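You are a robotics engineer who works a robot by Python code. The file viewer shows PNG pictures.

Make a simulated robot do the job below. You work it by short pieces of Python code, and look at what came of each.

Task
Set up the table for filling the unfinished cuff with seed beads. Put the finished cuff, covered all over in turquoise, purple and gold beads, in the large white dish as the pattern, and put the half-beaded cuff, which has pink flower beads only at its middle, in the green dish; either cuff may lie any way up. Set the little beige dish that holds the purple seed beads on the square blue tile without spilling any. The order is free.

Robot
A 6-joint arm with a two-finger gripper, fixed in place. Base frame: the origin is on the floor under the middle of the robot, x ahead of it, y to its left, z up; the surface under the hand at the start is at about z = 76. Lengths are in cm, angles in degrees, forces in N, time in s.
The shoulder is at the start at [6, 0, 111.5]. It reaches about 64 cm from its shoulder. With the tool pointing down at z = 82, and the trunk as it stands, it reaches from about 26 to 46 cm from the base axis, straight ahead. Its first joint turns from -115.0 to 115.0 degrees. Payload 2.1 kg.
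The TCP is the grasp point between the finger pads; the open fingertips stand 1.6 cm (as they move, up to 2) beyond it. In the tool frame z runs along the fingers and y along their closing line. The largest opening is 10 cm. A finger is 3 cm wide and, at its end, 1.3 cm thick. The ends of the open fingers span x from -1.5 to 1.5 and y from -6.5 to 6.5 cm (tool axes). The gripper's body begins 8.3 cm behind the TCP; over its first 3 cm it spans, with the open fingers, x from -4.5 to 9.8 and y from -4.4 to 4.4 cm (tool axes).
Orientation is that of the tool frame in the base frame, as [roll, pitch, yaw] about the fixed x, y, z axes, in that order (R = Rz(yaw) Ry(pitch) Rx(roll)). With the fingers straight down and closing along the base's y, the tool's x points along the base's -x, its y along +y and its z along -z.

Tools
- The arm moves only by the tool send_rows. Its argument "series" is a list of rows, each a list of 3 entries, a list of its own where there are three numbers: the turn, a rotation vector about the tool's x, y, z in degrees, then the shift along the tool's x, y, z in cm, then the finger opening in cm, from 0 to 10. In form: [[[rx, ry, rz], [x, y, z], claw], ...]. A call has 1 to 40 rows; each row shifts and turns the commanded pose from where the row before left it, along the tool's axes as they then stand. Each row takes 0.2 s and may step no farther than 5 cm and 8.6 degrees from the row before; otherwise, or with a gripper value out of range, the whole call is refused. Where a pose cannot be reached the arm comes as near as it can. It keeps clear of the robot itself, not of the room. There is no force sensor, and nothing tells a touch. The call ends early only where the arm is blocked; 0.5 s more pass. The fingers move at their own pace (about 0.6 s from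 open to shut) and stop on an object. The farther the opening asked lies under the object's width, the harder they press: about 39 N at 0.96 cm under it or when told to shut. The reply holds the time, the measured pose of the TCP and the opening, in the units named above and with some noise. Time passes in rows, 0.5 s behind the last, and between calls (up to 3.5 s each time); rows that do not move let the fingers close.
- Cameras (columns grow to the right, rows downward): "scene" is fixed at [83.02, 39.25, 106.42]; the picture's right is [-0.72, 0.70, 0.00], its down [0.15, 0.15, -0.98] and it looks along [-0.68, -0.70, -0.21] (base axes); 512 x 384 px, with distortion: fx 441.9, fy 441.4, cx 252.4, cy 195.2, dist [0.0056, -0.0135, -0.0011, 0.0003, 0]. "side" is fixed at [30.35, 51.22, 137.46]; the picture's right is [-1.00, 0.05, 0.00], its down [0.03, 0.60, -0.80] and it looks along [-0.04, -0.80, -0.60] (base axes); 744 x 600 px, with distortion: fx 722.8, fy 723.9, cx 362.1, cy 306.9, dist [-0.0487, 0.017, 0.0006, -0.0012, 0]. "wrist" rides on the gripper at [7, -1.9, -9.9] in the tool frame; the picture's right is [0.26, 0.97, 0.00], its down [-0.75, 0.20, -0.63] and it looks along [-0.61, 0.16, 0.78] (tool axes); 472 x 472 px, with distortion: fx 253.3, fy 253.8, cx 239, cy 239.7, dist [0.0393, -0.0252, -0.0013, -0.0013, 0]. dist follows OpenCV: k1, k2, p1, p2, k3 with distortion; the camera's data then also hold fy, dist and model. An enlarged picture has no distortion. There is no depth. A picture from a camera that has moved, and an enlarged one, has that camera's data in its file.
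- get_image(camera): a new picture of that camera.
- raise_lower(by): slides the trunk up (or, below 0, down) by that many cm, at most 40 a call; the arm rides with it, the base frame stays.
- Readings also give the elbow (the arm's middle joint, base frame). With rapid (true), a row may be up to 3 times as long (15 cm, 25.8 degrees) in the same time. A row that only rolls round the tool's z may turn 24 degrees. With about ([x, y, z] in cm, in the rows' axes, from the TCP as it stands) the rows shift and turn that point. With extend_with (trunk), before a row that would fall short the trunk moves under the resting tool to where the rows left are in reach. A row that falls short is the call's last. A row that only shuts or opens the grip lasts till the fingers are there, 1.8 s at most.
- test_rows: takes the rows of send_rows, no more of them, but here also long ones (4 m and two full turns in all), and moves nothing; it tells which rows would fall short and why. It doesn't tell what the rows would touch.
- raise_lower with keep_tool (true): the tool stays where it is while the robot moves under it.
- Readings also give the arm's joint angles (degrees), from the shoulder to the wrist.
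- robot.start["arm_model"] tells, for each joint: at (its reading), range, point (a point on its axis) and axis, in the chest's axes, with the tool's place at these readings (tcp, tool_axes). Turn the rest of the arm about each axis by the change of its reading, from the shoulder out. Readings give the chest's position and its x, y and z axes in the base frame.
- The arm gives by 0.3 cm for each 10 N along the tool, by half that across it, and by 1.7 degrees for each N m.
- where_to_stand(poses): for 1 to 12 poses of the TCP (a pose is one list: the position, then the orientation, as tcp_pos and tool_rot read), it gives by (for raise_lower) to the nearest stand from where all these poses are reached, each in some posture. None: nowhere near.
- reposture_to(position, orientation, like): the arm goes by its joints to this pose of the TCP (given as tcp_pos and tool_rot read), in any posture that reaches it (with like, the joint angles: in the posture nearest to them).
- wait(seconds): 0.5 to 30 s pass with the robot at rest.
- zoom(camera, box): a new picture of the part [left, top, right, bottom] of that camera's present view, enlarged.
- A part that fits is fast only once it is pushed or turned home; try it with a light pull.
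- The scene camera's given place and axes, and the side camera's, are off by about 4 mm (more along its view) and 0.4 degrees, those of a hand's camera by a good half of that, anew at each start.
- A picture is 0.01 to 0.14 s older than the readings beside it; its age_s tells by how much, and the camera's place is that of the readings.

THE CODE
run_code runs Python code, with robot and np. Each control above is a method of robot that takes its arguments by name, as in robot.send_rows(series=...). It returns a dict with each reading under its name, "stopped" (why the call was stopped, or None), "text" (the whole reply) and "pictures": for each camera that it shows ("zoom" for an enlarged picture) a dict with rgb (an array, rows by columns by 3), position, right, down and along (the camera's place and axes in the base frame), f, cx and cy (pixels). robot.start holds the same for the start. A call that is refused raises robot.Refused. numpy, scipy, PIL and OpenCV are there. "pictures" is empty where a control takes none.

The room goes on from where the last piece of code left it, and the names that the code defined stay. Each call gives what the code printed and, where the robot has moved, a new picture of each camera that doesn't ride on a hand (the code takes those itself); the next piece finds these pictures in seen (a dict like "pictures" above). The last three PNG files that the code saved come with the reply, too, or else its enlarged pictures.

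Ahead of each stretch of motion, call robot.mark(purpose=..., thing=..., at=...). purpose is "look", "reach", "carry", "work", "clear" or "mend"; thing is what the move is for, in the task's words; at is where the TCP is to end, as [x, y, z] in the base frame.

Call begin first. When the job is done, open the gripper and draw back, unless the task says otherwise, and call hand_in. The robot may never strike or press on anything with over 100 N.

Request:
begin()

```text
The code runs in /workdir/runs/start0.
clock: 0.0
tcp_pos: [25.19, -8.82, 106.84]
tool_rot: [-180.0, 0.0, 180.0]
finger_gap: 10.03
joint angles: [25.0, -4.6, 0.0, 116.4, 0.0, 68.2, -25.0]
elbow: [7.05, -0.75, 133.27]
trunk travel left (down, up): [-75.0, 24.0]
chest position: [0.02, 0.04, 111.54]
chest axes: [[1.0, 0.0002, 0.0], [-0.0002, 1.0, -0.0001], [0.0, 0.0001, 1.0]]
at 0 s; pictures: scene, side
```

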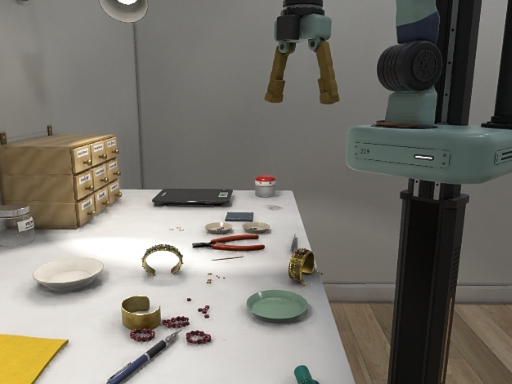

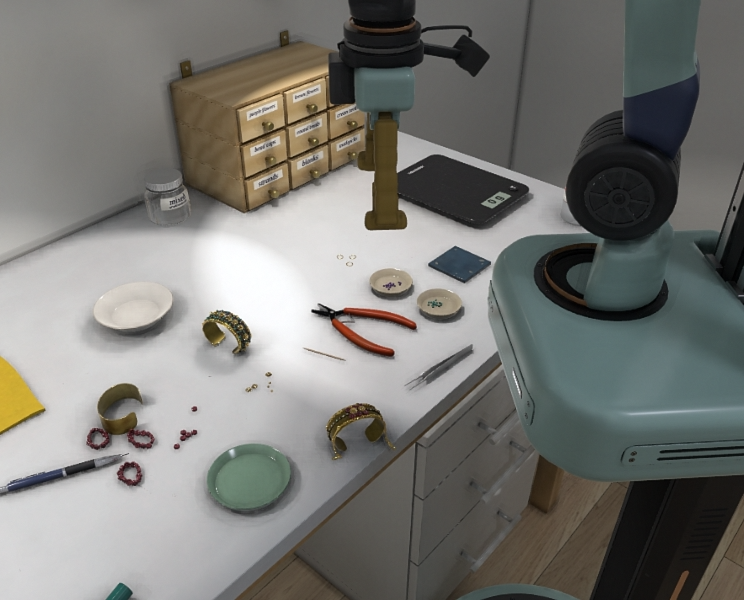

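```python
print(robot.start.keys())
for k,v in robot.start.items():
    if k!='pictures': print(k, v)
from PIL import Image
import cv2
def save(p,name): Image.fromarray(p['rgb']).save(name)
Z={}
for name,cam,box in [('s_fin','side',[185,290,275,380]),('s_half','side',[315,385,405,475]),('s_dish','side',[360,230,500,340])]:
    r=robot.zoom(camera=cam,box=box); Z[name]=r['pictures']['zoom']; save(Z[name],name+'.png')
    print({k:v for k,v in Z[name].items() if k!='rgb'},Z[name]['rgb'].shape)
```

```text
dict_keys(['stopped', 'text', 'clock', 'tcp_pos', 'tool_rot', 'finger_gap', 'joint angles', 'elbow', 'trunk travel left (down, up)', 'chest position', 'chest axes', 'pictures', 'arm_model'])
stopped None
text clock: 0.0
tcp_pos: [25.19, -8.82, 106.84]
tool_rot: [-180.0, 0.0, 180.0]
finger_gap: 10.03
joint angles: [25.0, -4.6, 0.0, 116.4, 0.0, 68.2, -25.0]
elbow: [7.05, -0.75, 133.27]
trunk travel left (down, up): [-75.0, 24.0]
chest position: [0.02, 0.04, 111.54]
chest axes: [[1.0, 0.0002, 0.0], [-0.0002, 1.0, -0.0001], [0.0, 0.0001, 1.0]]
clock 0.0
tcp_pos [25.19, -8.82, 106.84]
tool_rot [-180.0, 0.0, 180.0]
finger_gap 10.03
joint angles [25.0, -4.6, 0.0, 116.4, 0.0, 68.2, -25.0]
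elbow [7.05, -0.75, 133.27]
trunk travel left (down, up) [-75.0, 24.0]
chest position [0.02, 0.04, 111.54]
chest axes [[1.0, 0.0002, 0.0], [-0.0002, 1.0, -0.0001], [0.0, 0.0001, 1.0]]
arm_model {'at': [24.95, -4.58, 0.0, 116.36, -0.01, 68.22, -24.96], 'range': [[-112.0, 112.0], [-18.0, 155.0], [0.0, 0.0], [2.0, 147.0], [-164.0, 164.0], [-115.0, 115.0], [-172.0, 172.0]], 'point': [[6.0, -0.01, -10.0], [6.0, -0.01, 0.0], [5.53, 0.21, 6.54], [7.13, -0.54, 22.01], [13.57, -3.54, 22.41], [25.12, -8.91, 17.32], [25.12, -8.91, 10.32]], 'axis': [[0.0, 0.0001, -1.0], [0.4219, 0.9067, 0.0001], [0.0, 0.0, 0.0], [0.4219, 0.9067, 0.0001], [0.8419, -0.3917, -0.3711], [0.4218, 0.9067, 0.0], [0.0, 0.0, -1.0]], 'slides': [False, False, False, False, False, False, False], 'tcp': [25.12, -8.91, -4.68], 'tool_axes': [[-1.0, -0.0002, 0.0], [-0.0002, 1.0, 0.0], [0.0, 0.0, -1.0]]}
{'position': array([ 30.35,  51.22, 137.46]), 'right': array([-0.9985,  0.0549,  0.    ]), 'down': array([ 0.0329,  0.5977, -0.801 ]), 'along': array([-0.044 , -0.7998, -0.5986]), 'f': 4834.7, 'cx': 1256.8, 'cy': 113.3, 'age_s': 0.047} (603, 744, 3)
{'position': array([ 30.35,  51.22, 137.46]), 'right': array([-0.9985,  0.0549,  0.    ]), 'down': array([ 0.0329,  0.5977, -0.801 ]), 'along': array([-0.044 , -0.7998, -0.5986]), 'f': 4825.7, 'cx': 385.7, 'cy': -520.7, 'age_s': 0.047} (603, 744, 3)
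{'position': array([ 30.35,  51.22, 137.46]), 'right': array([-0.9985,  0.0549,  0.    ]), 'down': array([ 0.0329,  0.5977, -0.801 ]), 'along': array([-0.044 , -0.7998, -0.5986]), 'f': 3829.4, 'cx': 11.0, 'cy': 417.8, 'age_s': 0.047} (603, 744, 3)
at 0 s; pictures: s_fin.png, s_half.png, s_dish.png
```

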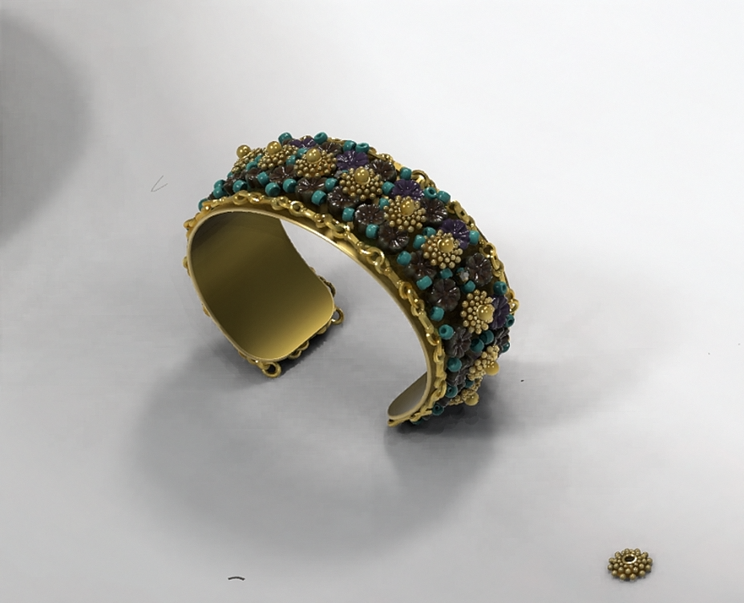

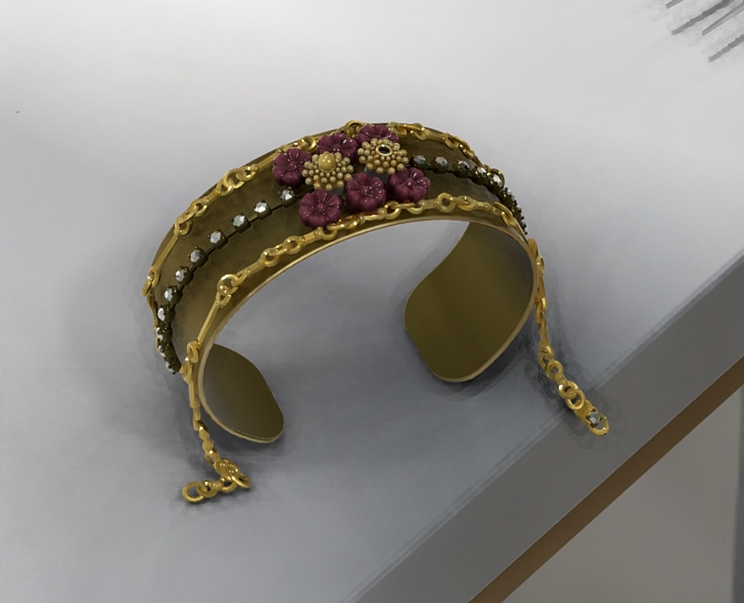

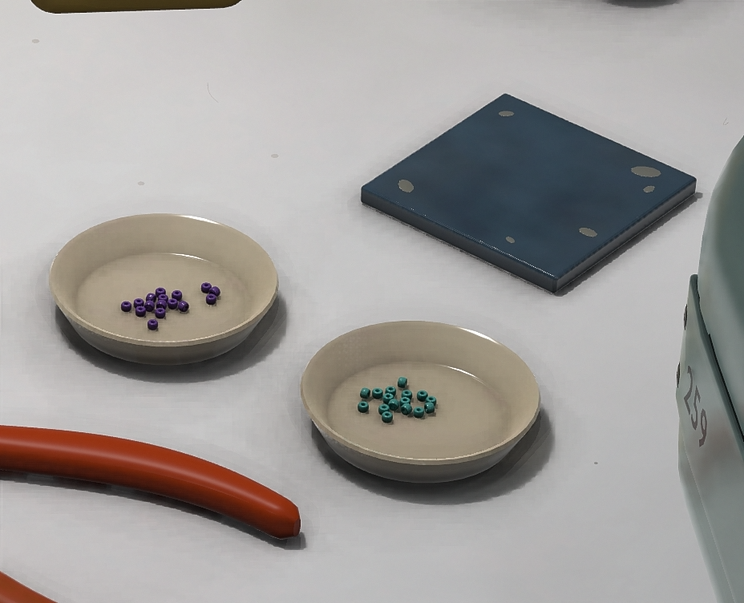

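```python
for name,cam,box in [('c_fin','scene',[125,232,200,290]),('c_half','scene',[265,238,340,296]),('c_dish','scene',[195,195,280,255])]:
    r=robot.zoom(camera=cam,box=box); Z[name]=r['pictures']['zoom']; save(Z[name],name+'.png')
    print({k:v for k,v in Z[name].items() if k!='rgb'},Z[name]['rgb'].shape)
```

```text
{'position': array([ 83.02,  39.25, 106.42]), 'right': array([-0.7178,  0.6963,  0.    ]), 'down': array([ 0.1496,  0.1542, -0.9766]), 'along': array([-0.68  , -0.701 , -0.2149]), 'f': 2920.1, 'cx': 850.0, 'cy': -243.7, 'age_s': 0.053} (384, 512, 3)
{'position': array([ 83.02,  39.25, 106.42]), 'right': array([-0.7178,  0.6963,  0.    ]), 'down': array([ 0.1496,  0.1542, -0.9766]), 'along': array([-0.68  , -0.701 , -0.2149]), 'f': 2920.1, 'cx': -75.1, 'cy': -283.1, 'age_s': 0.053} (384, 512, 3)
{'position': array([ 83.02,  39.25, 106.42]), 'right': array([-0.7178,  0.6963,  0.    ]), 'down': array([ 0.1496,  0.1542, -0.9766]), 'along': array([-0.68  , -0.701 , -0.2149]), 'f': 2659.2, 'cx': 345.7, 'cy': 12.1, 'age_s': 0.053} (384, 512, 3)
at 0 s; pictures: c_fin.png, c_half.png, c_dish.png
```

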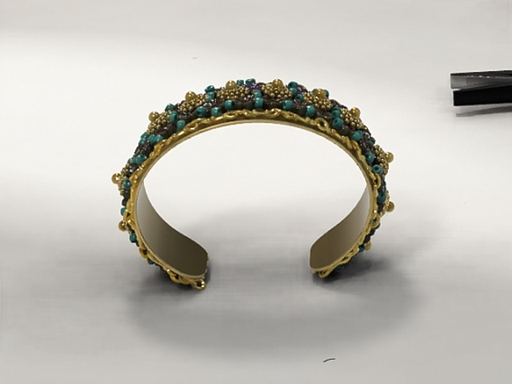

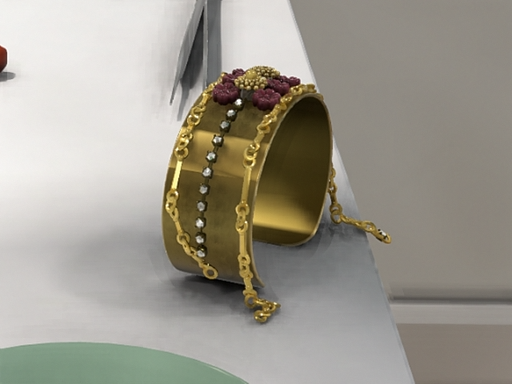

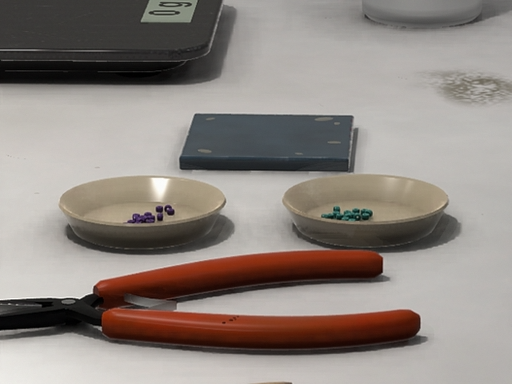

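```python
for name,cam,box in [('s_white','side',[80,265,190,350]),('s_green','side',[195,430,305,525])]:
    r=robot.zoom(camera=cam,box=box); Z[name]=r['pictures']['zoom']; save(Z[name],name+'.png')
    print({k:v for k,v in Z[name].items() if k!='rgb'},Z[name]['rgb'].shape)
r=robot.get_image(camera='wrist'); Z['w0']=r['pictures']['wrist']; save(Z['w0'],'w0.png'); print({k:v for k,v in Z['w0'].items() if k!='rgb'})
```

```text
{'position': array([ 30.35,  51.22, 137.46]), 'right': array([-0.9985,  0.0549,  0.    ]), 'down': array([ 0.0329,  0.5977, -0.801 ]), 'along': array([-0.044 , -0.7998, -0.5986]), 'f': 4827.3, 'cx': 1895.4, 'cy': 298.0, 'age_s': 0.047} (603, 744, 3)
{'position': array([ 30.35,  51.22, 137.46]), 'right': array([-0.9985,  0.0549,  0.    ]), 'down': array([ 0.0329,  0.5977, -0.801 ]), 'along': array([-0.044 , -0.7998, -0.5986]), 'f': 4541.4, 'cx': 1079.0, 'cy': -773.2, 'age_s': 0.047} (603, 744, 3)
{'position': array([ 18.07, -10.67, 116.65]), 'right': array([-2.602e-01,  9.656e-01, -6.000e-04]), 'down': array([0.7507, 0.2027, 0.6289]), 'along': array([ 0.6073,  0.1632, -0.7776]), 'f': 253.3, 'cx': 239.0, 'cy': 239.7, 'fy': 253.8, 'dist': array([ 0.0393, -0.0252, -0.0013, -0.0013,  0.    ]), 'model': 'radial', 'age_s': 0.027}
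at 0 s; pictures: s_white.png, s_green.png, w0.png
```

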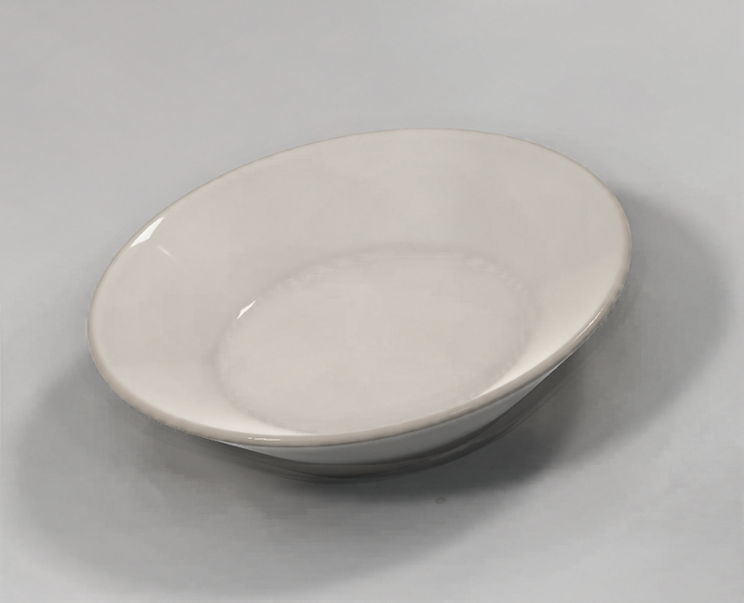

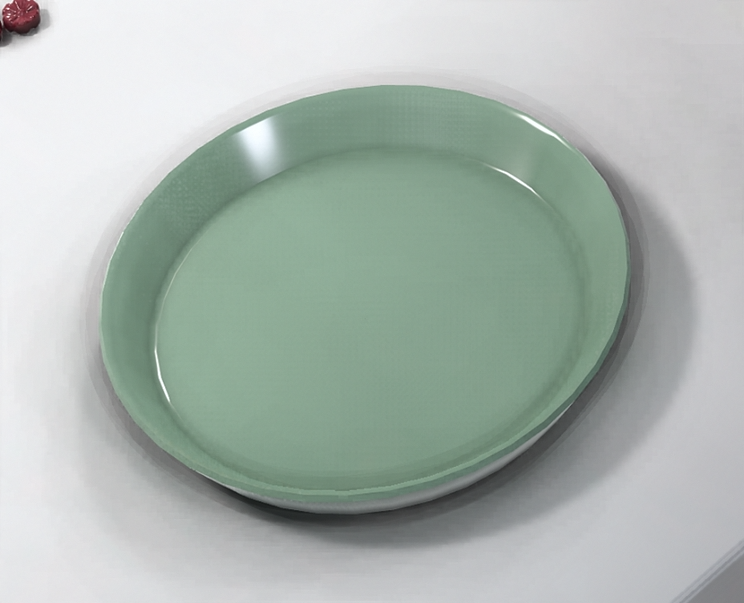

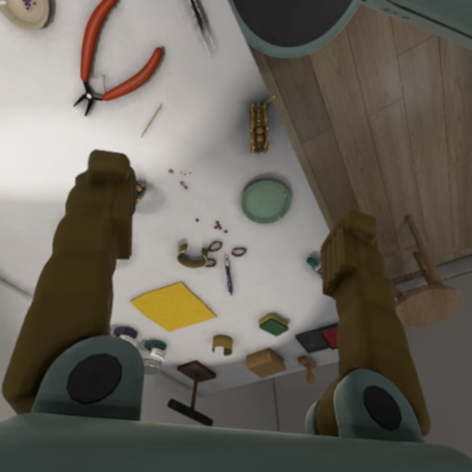

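```python
for name,cam,box in [('c_white','scene',[25,245,115,305]),('c_green','scene',[237,275,320,335])]:
    r=robot.zoom(camera=cam,box=box); Z[name]=r['pictures']['zoom']; save(Z[name],name+'.png')
r=robot.zoom(camera='wrist',box=[220,80,310,170]); Z['w_half']=r['pictures']['zoom']; save(Z['w_half'],'w_half.png')
def ray(p,u,v):
    if 'dist' in p and p.get('dist') is not None:
        K=np.array([[p['f'],0,p['cx']],[0,p.get('fy',p['f']),p['cy']],[0,0,1.]])
        x,y=cv2.undistortPoints(np.array([[[u,v]]],float),K,np.array(p['dist'],float))[0,0]
    else:
        x=(u-p['cx'])/p['f']; y=(v-p['cy'])/p['f']
    d=np.array(p['right'])*x+np.array(p['down'])*y+np.array(p['along'])
    return np.array(p['position'],float), d/np.linalg.norm(d)
def onz(p,u,v,z):
    o,d=ray(p,u,v); return o+d*(z-o[2])/d[2]
def tri(*obs):
    A=np.zeros((3,3)); b=np.zeros(3); R=[]
    for p,u,v in obs:
        o,d=ray(p,u,v); M=np.eye(3)-np.outer(d,d); A+=M; b+=M@o; R.append((o,M))
    X=np.linalg.solve(A,b)
    return X.round(2), [round(float(np.linalg.norm(M@(X-o))),2) for o,M in R]
def proj(p,X):
    X=np.atleast_2d(X)-np.array(p['position'])
    c=np.stack([X@np.array(p['right']),X@np.array(p['down']),X@np.array(p['along'])],1)
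    if 'dist' in p and p.get('dist') is not None:
        K=np.array([[p['f'],0,p['cx']],[0,p.get('fy',p['f']),p['cy']],[0,0,1.]])
        return cv2.projectPoints(c,np.zeros(3),np.zeros(3),K,np.array(p['dist'],float))[0][:,0]
    return np.stack([c[:,0]/c[:,2]*p['f']+p['cx'],c[:,1]/c[:,2]*p['f']+p['cy']],1)
np.set_printoptions(precision=2,suppress=True)
S=Z['s_dish'];C=Z['c_dish']
print('tile corners')
print(tri((S,361,188),(C,180,156)))
print(tri((S,556,279),(C,349,158)))
print(tri((S,696,180),(C,353,116)))
print(tri((S,505,94),(C,194,114)))
print('plier tip',tri((S,298,522),(C,382,264)))
print('half top bead',tri((Z['s_half'],327,161),(Z['c_half'],252,74)))
print('half chain end',tri((Z['s_half'],596,420),(Z['c_half'],384,236)))
print('speck',tri((Z['s_fin'],236,578),(Z['c_fin'],329,360)))
```

```text
tile corners
(array([ 15.41, -39.84,  77.4 ]), [0.26, 0.26])
(array([ 10.61, -35.  ,  77.38]), [0.23, 0.23])
(array([  5.75, -39.75,  77.36]), [0.23, 0.23])
(array([ 10.49, -44.67,  77.37]), [0.25, 0.25])
plier tip (array([ 18.91, -24.82,  77.15]), [0.17, 0.17])
half top bead (array([28.26, -5.17, 81.65]), [0.18, 0.18])
half chain end (array([23.8 , -4.19, 76.3 ]), [0.18, 0.18])
speck (array([ 45.81, -17.14,  76.53]), [0.25, 0.25])
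at 0 s; pictures: c_white.png, c_green.png, w_half.png
```

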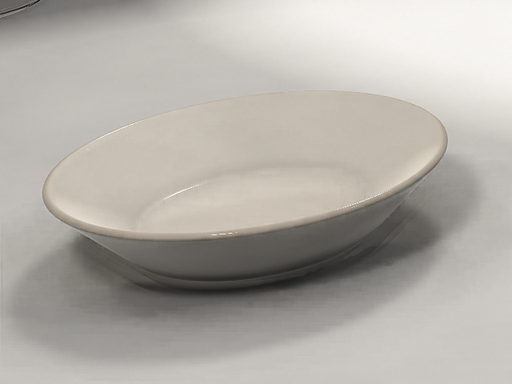

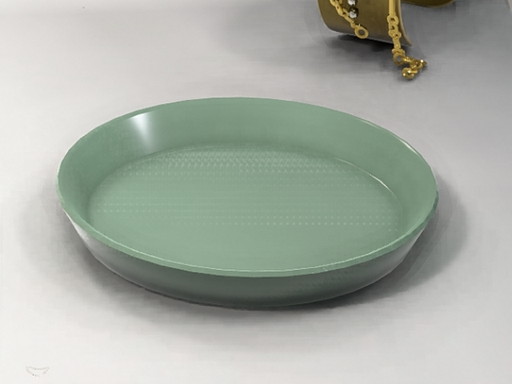

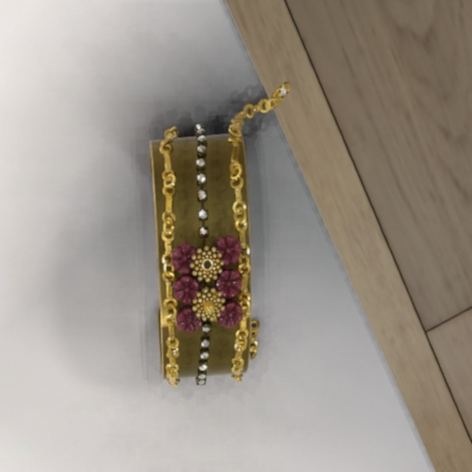

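```python
for name,cam,box in [('s_pl','side',[295,280,425,385]),('c_pl','scene',[180,215,280,290]),('w_pl','wrist',[60,20,200,160])]:
    r=robot.zoom(camera=cam,box=box); Z[name]=r['pictures']['zoom']; save(Z[name],name+'.png')
```

```text
at 0 s; pictures: s_pl.png, c_pl.png, w_pl.png
```

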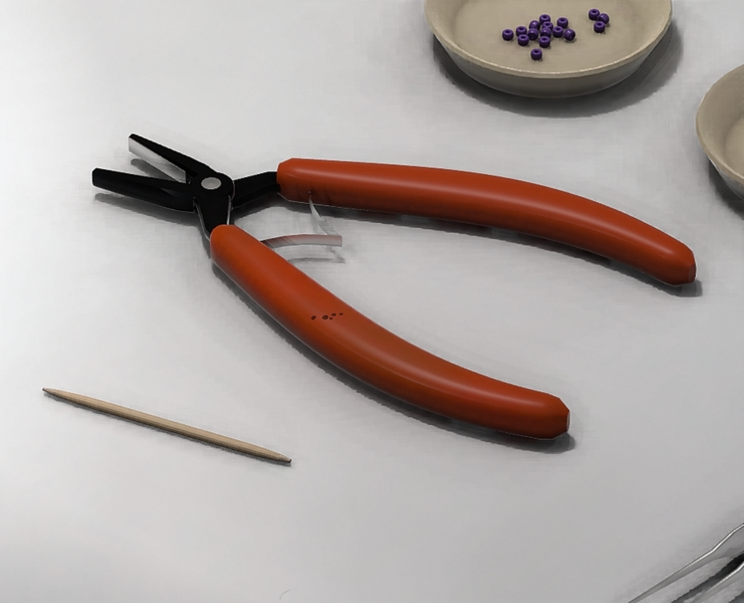

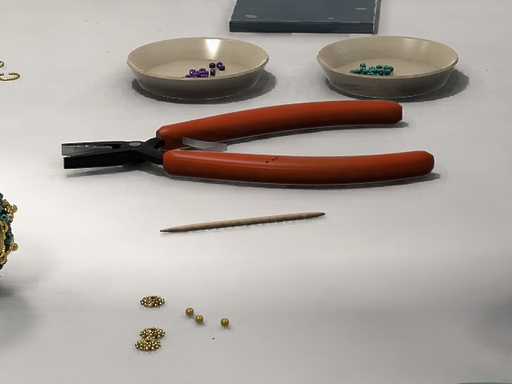

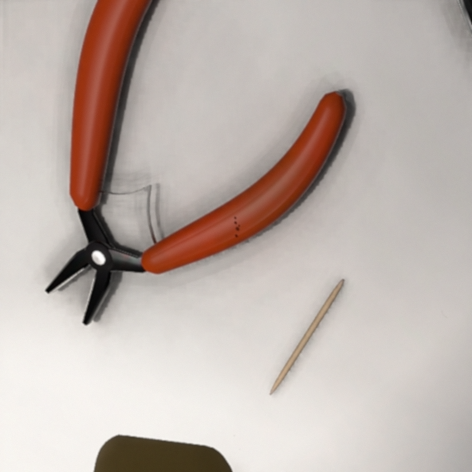

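```python
for name,cam,box in [('s_b','side',[110,350,290,495]),('c_b','scene',[140,262,250,350]),('w_b','wrist',[150,160,260,270])]:
    r=robot.zoom(camera=cam,box=box); Z[name]=r['pictures']['zoom']; save(Z[name],name+'.png')
```

```text
at 0 s; pictures: s_b.png, c_b.png, w_b.png
```

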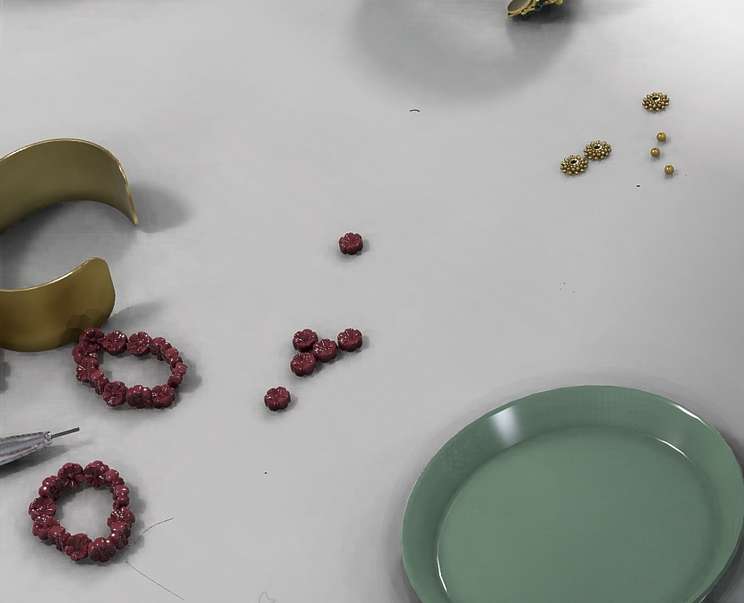

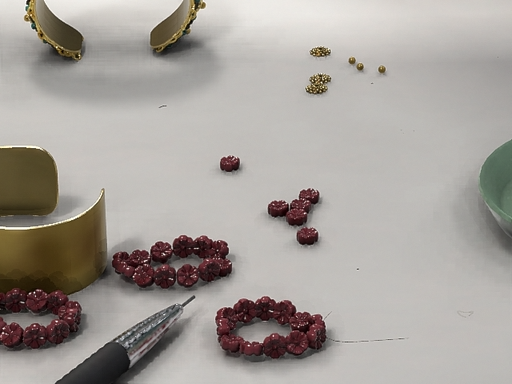

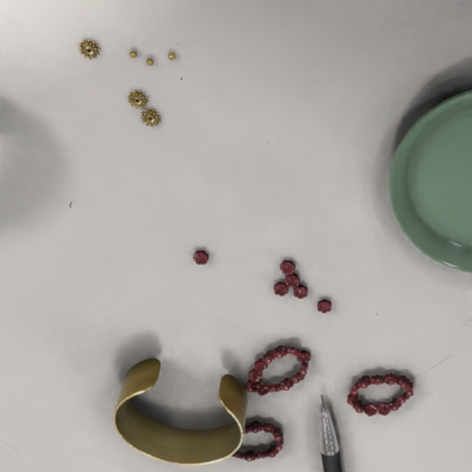

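```python
from scipy.optimize import least_squares
from scipy.spatial.transform import Rotation as Rot
OBS={
'pivot':[('s_pl',211,183),('c_pl',135,143),('w_pl',98,258)],
'tp1':[('s_pl',42,389),('c_pl',160,231),('w_pl',271,394)],
'tp2':[('s_pl',291,461),('c_pl',325,214),('w_pl',343,279)],
'cap':[('s_b',656,101),('c_b',320,50),('w_b',90,48)],
'b1':[('s_b',661,136),('c_b',352,60),('w_b',133,54)],
'b2':[('s_b',655,152),('c_b',360,66),('w_b',150,61)],
'b3':[('s_b',669,170),('c_b',381,69),('w_b',172,56)],
'r1':[('s_b',351,243),('c_b',230,162),('w_b',201,257)],
'r2':[('s_b',277,398),('c_b',307,235),('w_b',324,305)],
'pen':[('s_b',79,429),('c_b',195,296),('w_b',322,395)],
'speck':[('s_b',415,110),('c_b',163,106),('w_b',71,204)],
'speck2':[('s_b',638,186),('c_b',372,83),('w_b',182,78)],
'htop':[('s_half',327,161),('c_half',252,74),('w_half',208,307)],
'hend':[('s_half',596,420),('c_half',384,236),('w_half',283,91)],
't1':[('s_dish',361,188),('c_dish',180,156)],
't2':[('s_dish',556,279),('c_dish',349,158)],
't3':[('s_dish',696,180),('c_dish',353,116)],
't4':[('s_dish',505,94),('c_dish',194,114)],
}
def corr(p,d):
    q=dict(p); R=Rot.from_rotvec(np.radians(d[3:6])).as_matrix()
    q['position']=np.array(p['position'])+d[:3]
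    for k in('right','down','along'): q[k]=R@np.array(p[k])
    return q
names=list(OBS)
X0=np.array([tri(*[(Z[n],u,v) for n,u,v in OBS[k]])[0] for k in names])
ci={'s':0,'c':1,'w':2}
def res(x):
    D=x[:18].reshape(3,6); X=x[18:].reshape(-1,3); r=[]
    for k,Xk in zip(names,X):
        for n,u,v in OBS[k]:
            r+=list((proj(corr(Z[n],D[ci[n[0]]]),Xk)[0]-[u,v])/1.0)
    sg=np.array([[.3,.3,.3,.3,.3,.3]]*2+[[.17,.17,.17,.17,.17,.17]])
    return np.r_[r,(D/sg).ravel()]
sol=least_squares(res,np.r_[np.zeros(18),X0.ravel()])
D=sol.x[:18].reshape(3,6); print(D); 
for k,X in zip(names,sol.x[18:].reshape(-1,3)): print(k,X)
print(np.abs(sol.fun[:-18]).max(), np.sqrt((sol.fun[:-18]**2).mean()))
for name,cam,box in [('s_f','side',[330,110,440,240]),('c_f','scene',[250,20,355,115]),('w_f','wrist',[30,120,430,472])]:
    r=robot.zoom(camera=cam,box=box); Z[name]=r['pictures']['zoom']; save(Z[name],name+'.png')
```

```text
[[-0.06  0.14  0.07 -0.14 -0.11 -0.09]
 [-0.23  0.1  -0.06  0.25  0.04  0.13]
 [ 0.09 -0.08 -0.   -0.03  0.   -0.15]]
pivot [ 30.07 -28.61  77.32]
tp1 [ 34.12 -22.    76.53]
tp2 [ 28.51 -19.19  76.5 ]
cap [ 38.32 -17.14  76.5 ]
b1 [ 38.09 -15.48  76.55]
b2 [ 38.24 -14.81  76.53]
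b3 [ 37.8  -14.02  76.52]
r1 [ 46.88 -11.41  76.58]
r2 [48.13 -5.54 76.53]
pen [53.22 -4.43 76.84]
speck [ 45.7  -17.25  76.41]
speck2 [ 38.7  -13.52  76.38]
htop [28.15 -5.24 81.54]
hend [23.72 -4.2  76.22]
t1 [ 15.14 -40.26  77.1 ]
t2 [ 10.33 -35.35  77.1 ]
t3 [  5.43 -40.18  77.04]
t4 [ 10.17 -45.16  77.04]
0.6912360329118314 0.28250587192007803
at 0 s; pictures: s_f.png, c_f.png, w_f.png
```

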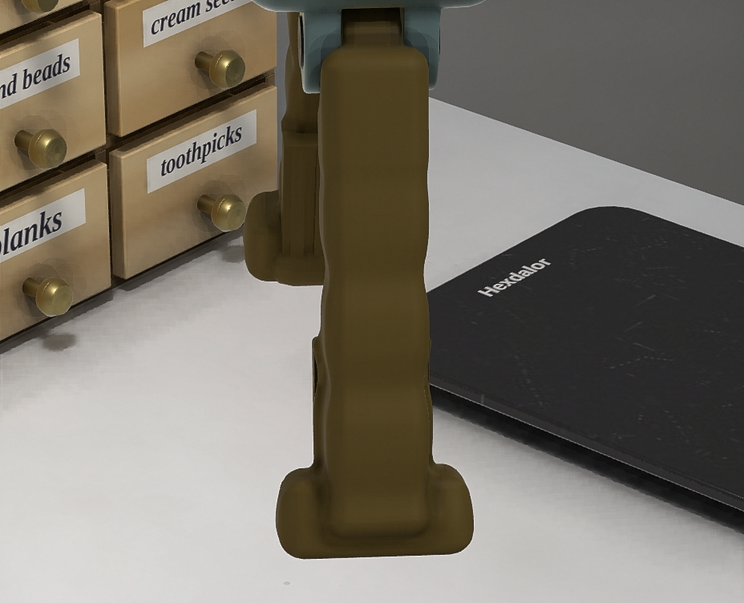

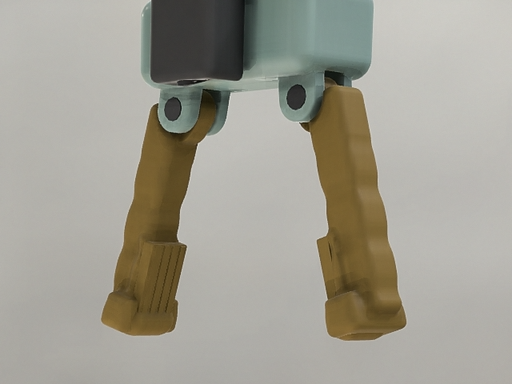

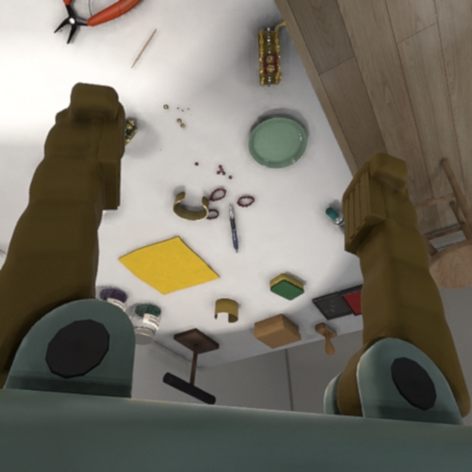

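```python
def cz(n): return corr(Z[n],D[ci[n[0]]])
def fit_rim(obs,x0,ell=False):
    # obs: list of (picture, pts)
    def f(x):
        r=[]
        for p,pts in obs:
            for u,v in pts:
                P=onz(p,u,v,x[2])[:2]-x[:2]
                if ell:
                    c,s=np.cos(np.radians(x[5])),np.sin(np.radians(x[5]))
                    a=(P[0]*c+P[1]*s)/x[3]; b=(-P[0]*s+P[1]*c)/x[4]
                    r.append((np.hypot(a,b)-1)*x[4])
                else: r.append(np.hypot(*P)-x[3])
        return r
    s=least_squares(f,x0); return s.x, np.abs(s.fun).max()
print('purple',fit_rim([(cz('s_dish'),[(50,277),(278,282),(165,213),(165,346),(100,226),(230,227),(90,329),(240,329)]),(cz('c_dish'),[(59,201),(227,201),(143,176),(143,227),(100,180),(190,180)])],[20,-35,77.6,3.2]))
print('teal',fit_rim([(cz('s_dish'),[(301,388),(541,396),(420,321),(425,464)]),(cz('c_dish'),[(283,199),(449,199),(366,174),(366,225)])],[15,-30,77.6,3.2]))
print('green',fit_rim([(cz('s_green'),[(101,330),(629,260),(400,85),(340,496),(250,120),(550,130),(150,195),(150,439),(520,442),(598,366)]),(cz('c_green'),[(57,182),(438,190),(245,97),(250,276),(130,113),(370,122),(130,255),(380,254)])],[40,2,77.6,5.2]))
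print('white',fit_rim([(cz('s_white'),[(87,330),(631,245),(430,128),(300,446),(200,186),(560,155),(150,416),(500,396),(600,322),(300,146)]),(cz('c_white'),[(43,195),(448,138),(320,90),(180,240),(130,124),(410,103),(80,229),(330,218),(400,190)])],[56,-25,78.6,6,5,0],True))
print('white bottom', fit_rim([(cz('s_white'),[(217,370),(240,314),(300,268),(400,246),(490,260),(535,310),(500,380),(260,420)])],[56,-25,76.8,3,3,0],True))
for z in (76.6,76.9): print([onz(cz('s_white'),u,v,z) for u,v in [(217,370),(240,314),(300,268),(400,246),(490,260),(535,310),(500,380),(260,420)]])
print([onz(cz('s_green'),u,v,76.7) for u,v in [(156,350),(390,150),(585,280),(330,480)]])
```

```text
purple (array([ 21.25, -35.36,  77.54,   3.21]), np.float64(0.20755658491775764))
teal (array([ 14.93, -29.73,  77.54,   3.22]), np.float64(0.16497777837450034))
green (array([39.57, -0.19, 77.45,  4.46]), np.float64(0.1091498566950877))
white (array([ 57.29, -29.96,  78.79,   5.38,   5.54, -22.42]), np.float64(0.11428229668295332))
white bottom (array([ 30.29,  51.36, 137.53,  -0.  ,  -0.  ,   0.03]), np.float64(7.337611104028648e-09))
[array([ 60.7 , -30.02,  76.6 ]), array([ 60.65, -31.96,  76.6 ]), array([ 59.73, -33.55,  76.6 ]), array([ 57.75, -34.23,  76.6 ]), array([ 55.72, -33.6 ,  76.6 ]), array([ 54.46, -31.73,  76.6 ]), array([ 54.77, -29.33,  76.6 ]), array([ 59.45, -28.26,  76.6 ])]
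[array([ 60.55, -29.62,  76.9 ]), array([ 60.5 , -31.55,  76.9 ]), array([ 59.58, -33.13,  76.9 ]), array([ 57.61, -33.81,  76.9 ]), array([ 55.6 , -33.18,  76.9 ]), array([ 54.34, -31.33,  76.9 ]), array([ 54.65, -28.93,  76.9 ]), array([ 59.3 , -27.87,  76.9 ])]
[array([43.11,  0.43, 76.7 ]), array([39.46, -3.8 , 76.7 ]), array([35.93, -0.66, 76.7 ]), array([39.97,  3.29, 76.7 ])]
at 0 s; pictures: none, as the robot has not moved
```

```python
for name,cam,box in [('c_f2','scene',[258,55,346,112]),('s_h','side',[315,0,505,150]),('w_f2','wrist',[300,195,420,315])]:
    r=robot.zoom(camera=cam,box=box); Z[name]=r['pictures']['zoom']; save(Z[name],name+'.png')
```

```text
at 0 s; pictures: c_f2.png, s_h.png, w_f2.png
```

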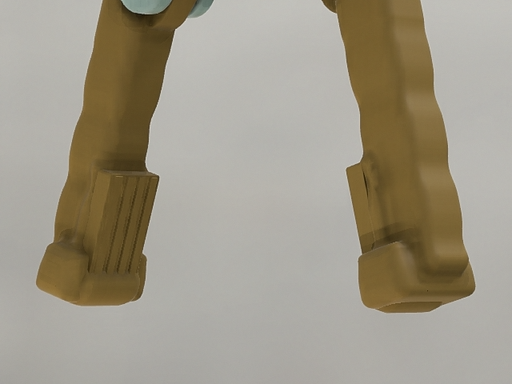

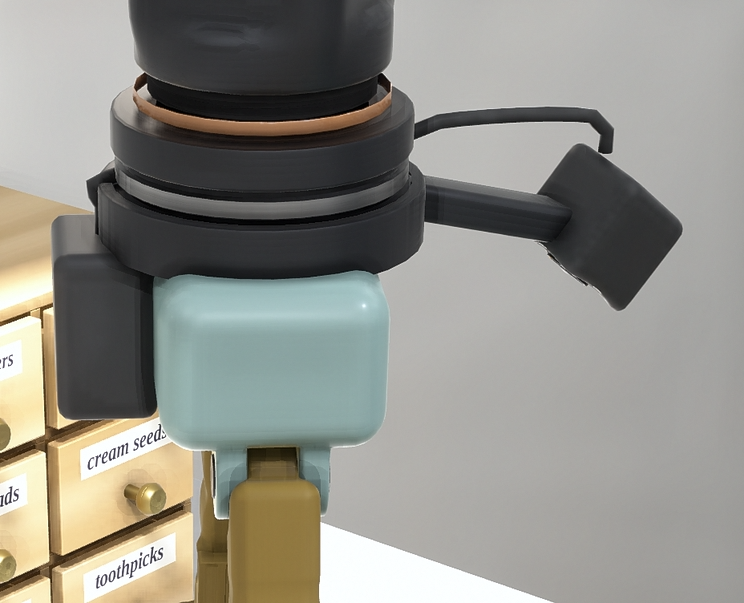

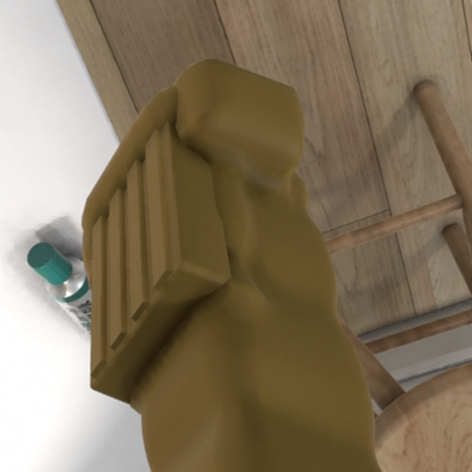

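```python
T0=np.array([25.15,-8.86,106.85]); R0=np.diag([-1.,1,-1])
def onplane(p,u,v,P,n):
    o,d=ray(p,u,v); return o+d*((np.array(P)-o)@n)/(d@n)
def toolpt(p,u,v,ax,val):
    n=R0[:,ax]; return R0.T@(onplane(p,u,v,T0+val*n,n)-T0)
c=cz('c_f2')
print('pad top L', toolpt(c,112,176,0,-0.9),toolpt(c,158,176,0,0.9))
print('pad bot L', toolpt(c,100,272,0,-0.9),toolpt(c,141,272,0,0.9))
print('tip L', toolpt(c,78,303,0,-1.4),toolpt(c,140,300,0,1.4),toolpt(c,38,286,0,-1.4))
print('pad top R', toolpt(c,346,168,0,-0.9), 'bot',toolpt(c,361,254,0,-0.9))
print('tip R', toolpt(c,364,303,0,-1.4),toolpt(c,405,300,0,-1.4), toolpt(c,474,292,0,1.4))
c=cz('c_f'); print('hinge',toolpt(c,173,109,0,-1.3),toolpt(c,296,97,0,-1.3))
w=cz('w_f'); print('hinge w',toolpt(w,78,349,0,1.3),toolpt(w,413,382,0,1.3))
w=cz('w_f2'); print('pad w',toolpt(w,182,267,0,0.9),toolpt(w,91,380,0,-0.9),toolpt(w,168,124,0,0.9),toolpt(w,93,225,0,-0.9))
print('tip w',toolpt(w,205,60,0,1.5),toolpt(w,298,90,0,1.5))
s=cz('s_h'); print('cam',[toolpt(s,u,v,1,-1.0) for u,v in [(620,310),(683,228),(580,145),(545,245),(610,115)]])
print('front box',[toolpt(s,u,v,1,1.3) for u,v in [(58,415),(52,220)]])
# table edge
side=corr(robot.start['pictures']['side'],D[0]); scene=corr(robot.start['pictures']['scene'],D[1])
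print('edge', [onz(side,u,v,76.38) for u,v in [(216,598),(330,500),(400,432),(495,350)]])
print('edge c', [onz(scene,u,v,76.38) for u,v in [(353,383),(325,290),(305,230),(293,191)]])
print('chest', tri((side,640,457),(scene,424,157)))
for name,cam,box in [('s_ch','side',[470,210,744,500]),('c_ch','scene',[335,100,512,215])]:
    r=robot.zoom(camera=cam,box=box); Z[name]=r['pictures']['zoom']; save(Z[name],name+'.png')
```

```text
pad top L [-0.9  -4.52 -2.16] [ 0.9  -4.34 -2.2 ]
pad bot L [-0.9  -4.94  0.57] [ 0.9  -4.95  0.57]
tip L [-1.4  -5.35  1.47] [ 1.4  -5.42  1.4 ] [-1.4  -7.01  0.99]
pad top R [-0.9   4.02 -2.18] bot [-0.9   4.63  0.07]
tip R [-1.4   5.17  1.35] [-1.4   6.51  1.25] [1.4  6.7  1.06]
hinge [-1.3  -3.2  -7.48] [-1.3   3.12 -7.46]
hinge w [ 1.3  -3.22 -7.65] [ 1.3   3.07 -7.6 ]
pad w [ 0.9   4.38 -2.07] [-0.9   4.18 -2.22] [0.9  5.23 0.83] [-0.9   5.03  0.73]
tip w [1.5  5.74 1.68] [1.5  7.07 1.46]
cam [array([ 8.02, -1.  , -9.49]), array([  9.25,  -1.  , -11.27]), array([  6.82,  -1.  , -13.08]), array([  6.23,  -1.  , -10.96]), array([  7.42,  -1.  , -13.69])]
front box [array([-4.56,  1.3 , -8.26]), array([ -4.57,   1.3 , -12.43])]
edge [array([41.79, 13.45, 76.38]), array([31.02,  2.79, 76.38]), array([22.76, -6.43, 76.38]), array([  8.85, -20.26,  76.38])]
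edge c [array([45.86, 16.79, 76.38]), array([29.06,  0.46, 76.38]), array([  6.09, -22.47,  76.38]), array([-24.76, -52.83,  76.38])]
chest (array([ 6.05,  8.31, 93.76]), [4.51, 4.51])
at 0 s; pictures: s_ch.png, c_ch.png
```

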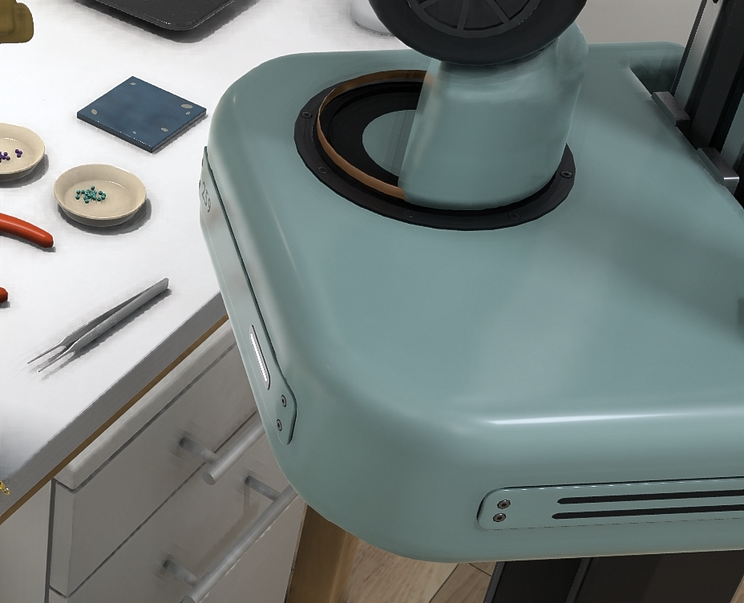

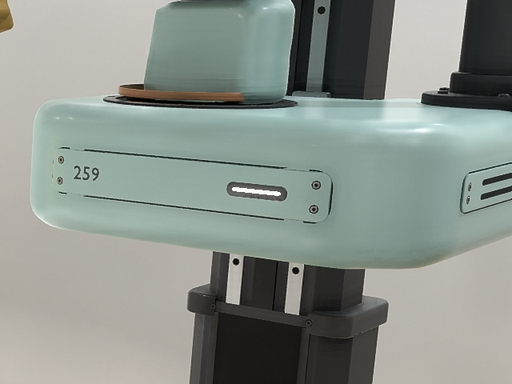

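```python
s=cz('s_ch');c=cz('c_ch')
print(tri((s,284,401),(c,316,185)),tri((s,279,425),(c,314,209)),tri((s,503,504),(c,471,186)))
print('chest bottom', onplane(c,200,244,[14,0,0],np.array([1.,0,0])), 'left end',onplane(c,32,200,[12,0,0],np.array([1.,0,0])), 'top', onplane(c,200,112,[14,0,0],np.array([1.,0,0])))
# cuff edge fit: ellipse in a vertical(ish) plane
def cuff_pts(x,t,off=0):
    cx,cy,czz,az,a,b,lean=x[:7]
    e1=np.array([np.cos(np.radians(az)),np.sin(np.radians(az)),0]); n=np.array([-e1[1],e1[0],0]); up=np.array([0,0,1.])
    l=np.radians(lean); u2=up*np.cos(l)+n*np.sin(l); n2=n*np.cos(l)-up*np.sin(l)
    return np.array([cx,cy,czz])+np.outer(a*np.sin(t),e1)+np.outer(b*np.cos(t),u2)+off*n2
def fit_cuff(obs,x0):
    t=np.linspace(-2.7,2.7,1500)
    def f(x):
        r=[]
        for p,side_,pts in obs:
            P=proj(p,cuff_pts(x,t,side_*x[7]/2))
            for q in pts: r.append(np.min(np.linalg.norm(P-q,axis=1)))
        return r
    s=least_squares(f,x0,diff_step=None,x_scale=[1,1,1,10,1,1,10,1]); return s.x,np.abs(s.fun).max()
xf,e=fit_cuff([(cz('s_fin'),1,[(188,255),(197,220),(235,208),(290,220),(350,255),(400,305),(428,360),(200,298),(228,338)]),
 (cz('s_fin'),-1,[(283,225),(303,261)]),
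 (cz('c_fin'),1,[(134,205),(145,167),(185,135),(250,118),(320,132),(360,165),(374,205),(360,243),(146,246)]),
 (cz('c_fin'),-1,[(146,190),(165,220),(362,193),(340,222)])],[44,-22,78.6,-35,3.1,2.4,0,2.5]); print(xf,e)
xh,e=fit_cuff([(cz('s_half'),1,[(200,385),(212,335),(260,283),(330,243),(420,219),(490,222),(530,255),(532,300),(510,342)]),
 (cz('s_half'),-1,[(468,228),(440,262),(185,212),(250,163),(310,136)]),
 (cz('c_half'),1,[(250,235),(256,185),(275,130),(305,94),(327,110),(333,150),(326,200)]),
 (cz('c_half'),-1,[(162,215),(168,165),(185,120)]),
 (cz('w_half'),-1,[(150,150),(154,220),(159,300),(162,365)])],[28,-5,78.8,15,3.1,2.4,0,2.5]); print(xh,e)
def overlay(n,curves,fn,p=None):
    p=p or cz(n); im=p['rgb'].copy()
    for cu in curves:
        P=proj(p,cu); cv2.polylines(im,[(P*8).astype(np.int32)],False,(255,0,0),1,cv2.LINE_AA,3)
    if fn: Image.fromarray(im).save(fn)
    return im
t=np.linspace(-2.6,2.6,100)
def tile_ims(ims,fn,h=450):
    Image.fromarray(np.hstack([cv2.resize(i,(int(i.shape[1]*h/i.shape[0]),h)) for i in ims])).save(fn)
cf=[cuff_pts(xf,t,s*xf[7]/2) for s in(1,-1)]; ch=[cuff_pts(xh,t,s*xh[7]/2) for s in(1,-1)]
tile_ims([overlay(n,cf,None) for n in('s_fin','c_fin')],'o1.png')
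tile_ims([overlay(n,ch,None) for n in('s_half','c_half','w_half')],'o2.png')
def circ(c,r): 
    a=np.linspace(0,2*np.pi,100); return np.c_[c[0]+r*np.cos(a),c[1]+r*np.sin(a),0*a+c[2]]
tile_ims([overlay(n,[circ([21.25,-35.36,77.54],3.21),circ([14.93,-29.73,77.54],3.22)],None) for n in('s_dish','c_dish')],'o3.png',600)
```

```text
(array([15.04, 11.39, 97.74]), [0.02, 0.02]) (array([15.06, 11.41, 96.47]), [0.01, 0.01]) (array([ 8.53, 16.87, 97.65]), [0.01, 0.01])
chest bottom [14.    4.64 93.6 ] left end [12.   -8.28 94.61] top [ 14.     4.01 101.12]
[ 43.9  -23.15  78.78 -34.54   3.01   2.39   1.78   2.5 ] 2.4457638342096697
[27.91 -5.4  78.55 19.03  3.01  2.36 -0.18  2.34] 1.8757449489795857
at 0 s; pictures: o1.png, o2.png, o3.png
```

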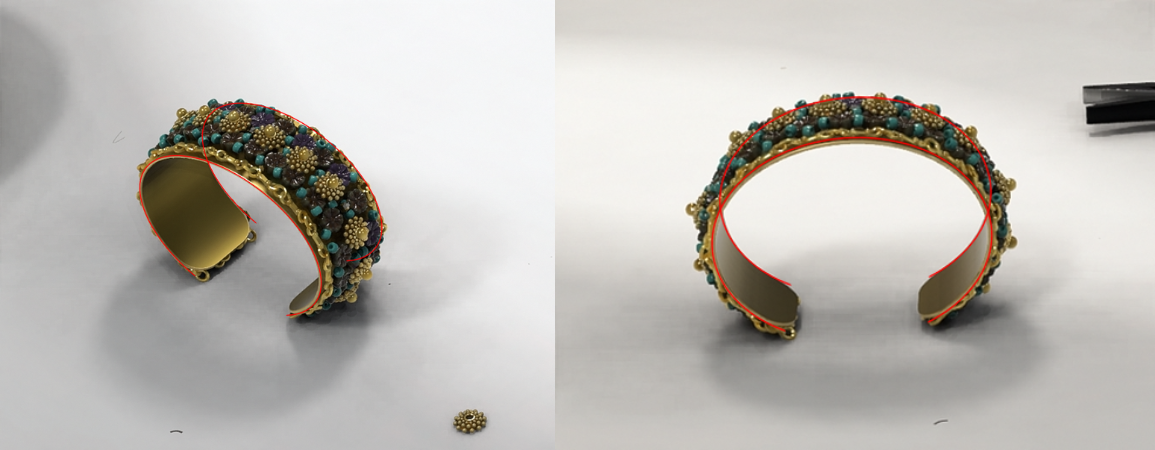

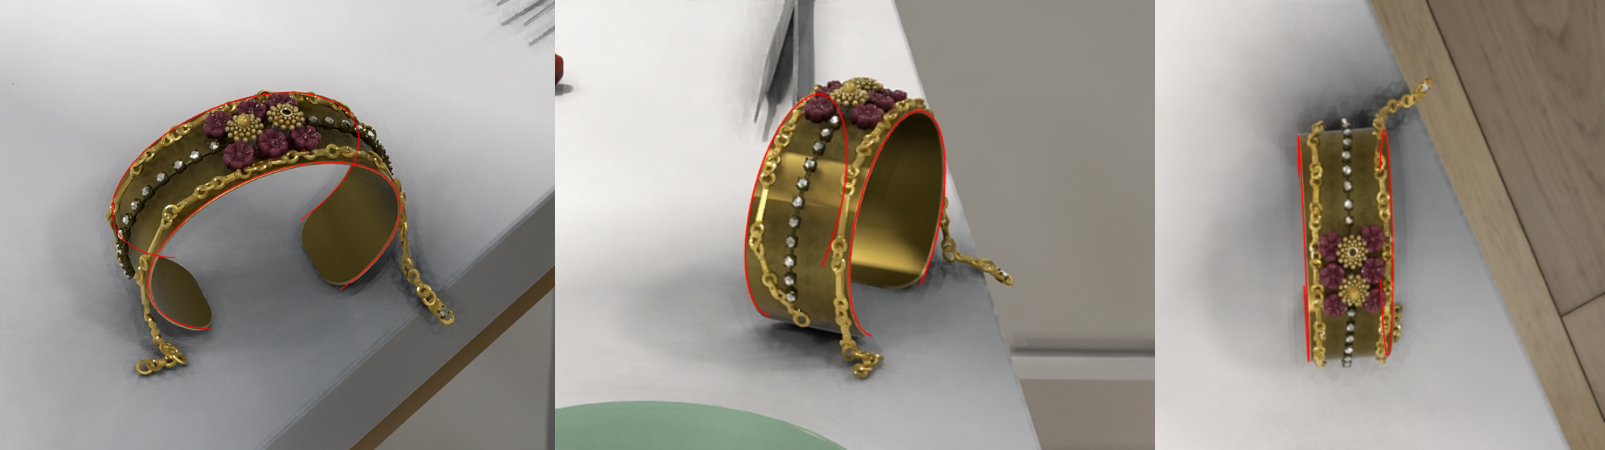

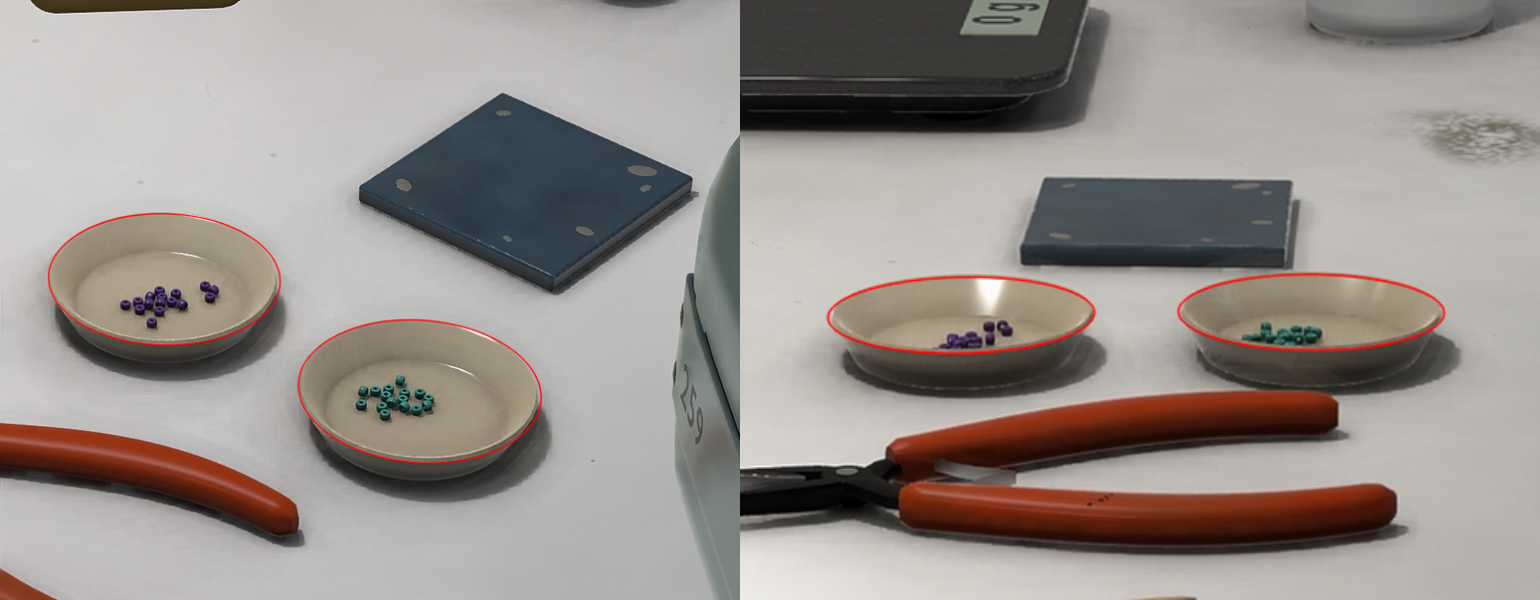

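```python
from scipy.interpolate import PchipInterpolator, CubicSpline
def Rt(az,tilt=0):
    a,t=np.radians([az,tilt]); z=np.array([np.sin(t)*np.cos(a),np.sin(t)*np.sin(a),-np.cos(t)]); y=np.array([-np.sin(a),np.cos(a),0])
    return np.c_[np.cross(y,z),y,z]
def rpy(R): return Rot.from_matrix(R).as_euler('xyz',degrees=True)
def Rof(r): return Rot.from_euler('xyz',r,degrees=True).as_matrix()
AM=robot.start['arm_model']
def fk(q):
    R=np.eye(3); t=np.zeros(3)
    for i in range(7):
        ax=np.array(AM['axis'][i]); 
        if not ax.any(): continue
        Ri=Rot.from_rotvec(ax/np.linalg.norm(ax)*np.radians(q[i]-AM['at'][i])).as_matrix(); p=np.array(AM['point'][i])
        t=t+R@(p-Ri@p); R=R@Ri
    return R@np.array(AM['tcp'])+t, R@np.array(AM['tool_axes']).T
def ik(p,R,q0,cz_):
    q0=np.array(q0,float)
    def f(q):
        P,RR=fk(q); return np.r_[P+[0.02,0.04,cz_]-p, 20*Rot.from_matrix(RR.T@R).as_rotvec(), 0.002*(q-q0)]
    s=least_squares(f,q0); return s.x, np.linalg.norm(s.fun[:6])
def rows_from(poses,p0,R0_):
    rows=[]; p,R=np.array(p0,float),R0_
    for P,RR,g in poses:
        rows.append([list(map(float,Rot.from_matrix(R.T@RR).as_rotvec(degrees=True))),list(map(float,R.T@(P-p))),float(np.clip(g,0,10))]); p,R=P,RR
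    return rows
def path(keys):
    # keys: (row index, x,y,z,az,tilt,grip); smooth, starts and ends at rest
    K=np.array(keys,float); n=K[:,0]
    nn=np.r_[n[0]-1,n,n[-1]+1]; V=np.vstack([K[0,1:],K[:,1:],K[-1,1:]])
    I=PchipInterpolator(nn,V)
    return [(v[:3],Rt(v[3],v[4]),v[5]) for v in I(np.arange(n[0]+1,n[-1]+1))]
def check(poses,p0,R0_,q,cz_,show=True):
    rows=rows_from(poses,p0,R0_)
    for (P,R,g),r in zip(poses,rows):
        q,e=ik(P,R,q,cz_)
        if show: print(P,'step %.1f cm %.1f deg g %.1f'%(np.linalg.norm(r[1]),np.linalg.norm(r[0]),g),q.round(0),'%.2f'%e)
    return q
key=[([27.91,-5.4,80.8],19,0),([39.6,-0.8,81.1],19,0),([41.84,-21.73,80.1],-34.5,48),([55.15,-28.7,80.9],-30.3,48),([21.25,-35.36,78.45],-66.7,0),([10.27,-40.24,79.1],-80,0)]
print(robot.where_to_stand(poses=[list(p)+list(map(float,rpy(Rt(a,t)))) for p,a,t in key])['text'])
q=robot.start['joint angles']
for p,a,t in key:
    q,e=ik(np.array(p),Rt(a,t),[q[0],40,0,90,0,10,0],101.54); print(p,q.round(0),round(e,2))
print(robot.test_rows(series=[[[0,0,-19],[-2.7,3.4,20],6]])['text'])
print('scale',[onz(side,u,v,77.5) for u,v in [(482,226),(528,190),(398,185)]], 'jar',onz(scene,265,197,76.4))
print('chain ends',tri((cz('s_half'),192,492),(cz('c_half'),262,316)),tri((cz('s_half'),243,481),(cz('c_half'),273,305)))
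# white dish floor
print(fit_rim([(cz('s_white'),[(217,370),(240,314),(300,268),(400,246),(490,260),(535,310)]),(cz('c_white'),[(138,222),(165,197),(200,184),(280,168),(350,176)])],[57.3,-30,77.1,3.1]))
```

```text
by: None
[27.91, -5.4, 80.8] [ 14.  25.  -0. 132.  -0.  23. -33.] 0.0
[39.6, -0.8, 81.1] [  1.  44.  -0.  92.  -0.  45. -20.] 0.0
[41.84, -21.73, 80.1] [ 29.  48.   0. 119.   7. -36.  -2.] 0.0
[55.15, -28.7, 80.9] [30. 76. -0. 46.  0. 10. -0.] 0.0
[21.25, -35.36, 78.45] [67. 60. -0. 66. -0. 54. -0.] 0.0
[10.27, -40.24, 79.1] [84. 66.  0. 51. -0. 63. -4.] 0.0
every row is in reach
scale [array([  4.93, -50.28,  77.5 ]), array([ -5.74, -62.4 ,  77.5 ]), array([ 17.29, -65.59,  77.5 ])] jar [-11.71 -52.82  76.4 ]
chain ends (array([30.55, -2.73, 76.54]), [0.0, 0.0]) (array([29.71, -3.05, 76.44]), [0.03, 0.03])
(array([ 57.29, -30.11,  77.17,   3.21]), np.float64(0.2015406289524253))
at 0 s; pictures: scene, side
```

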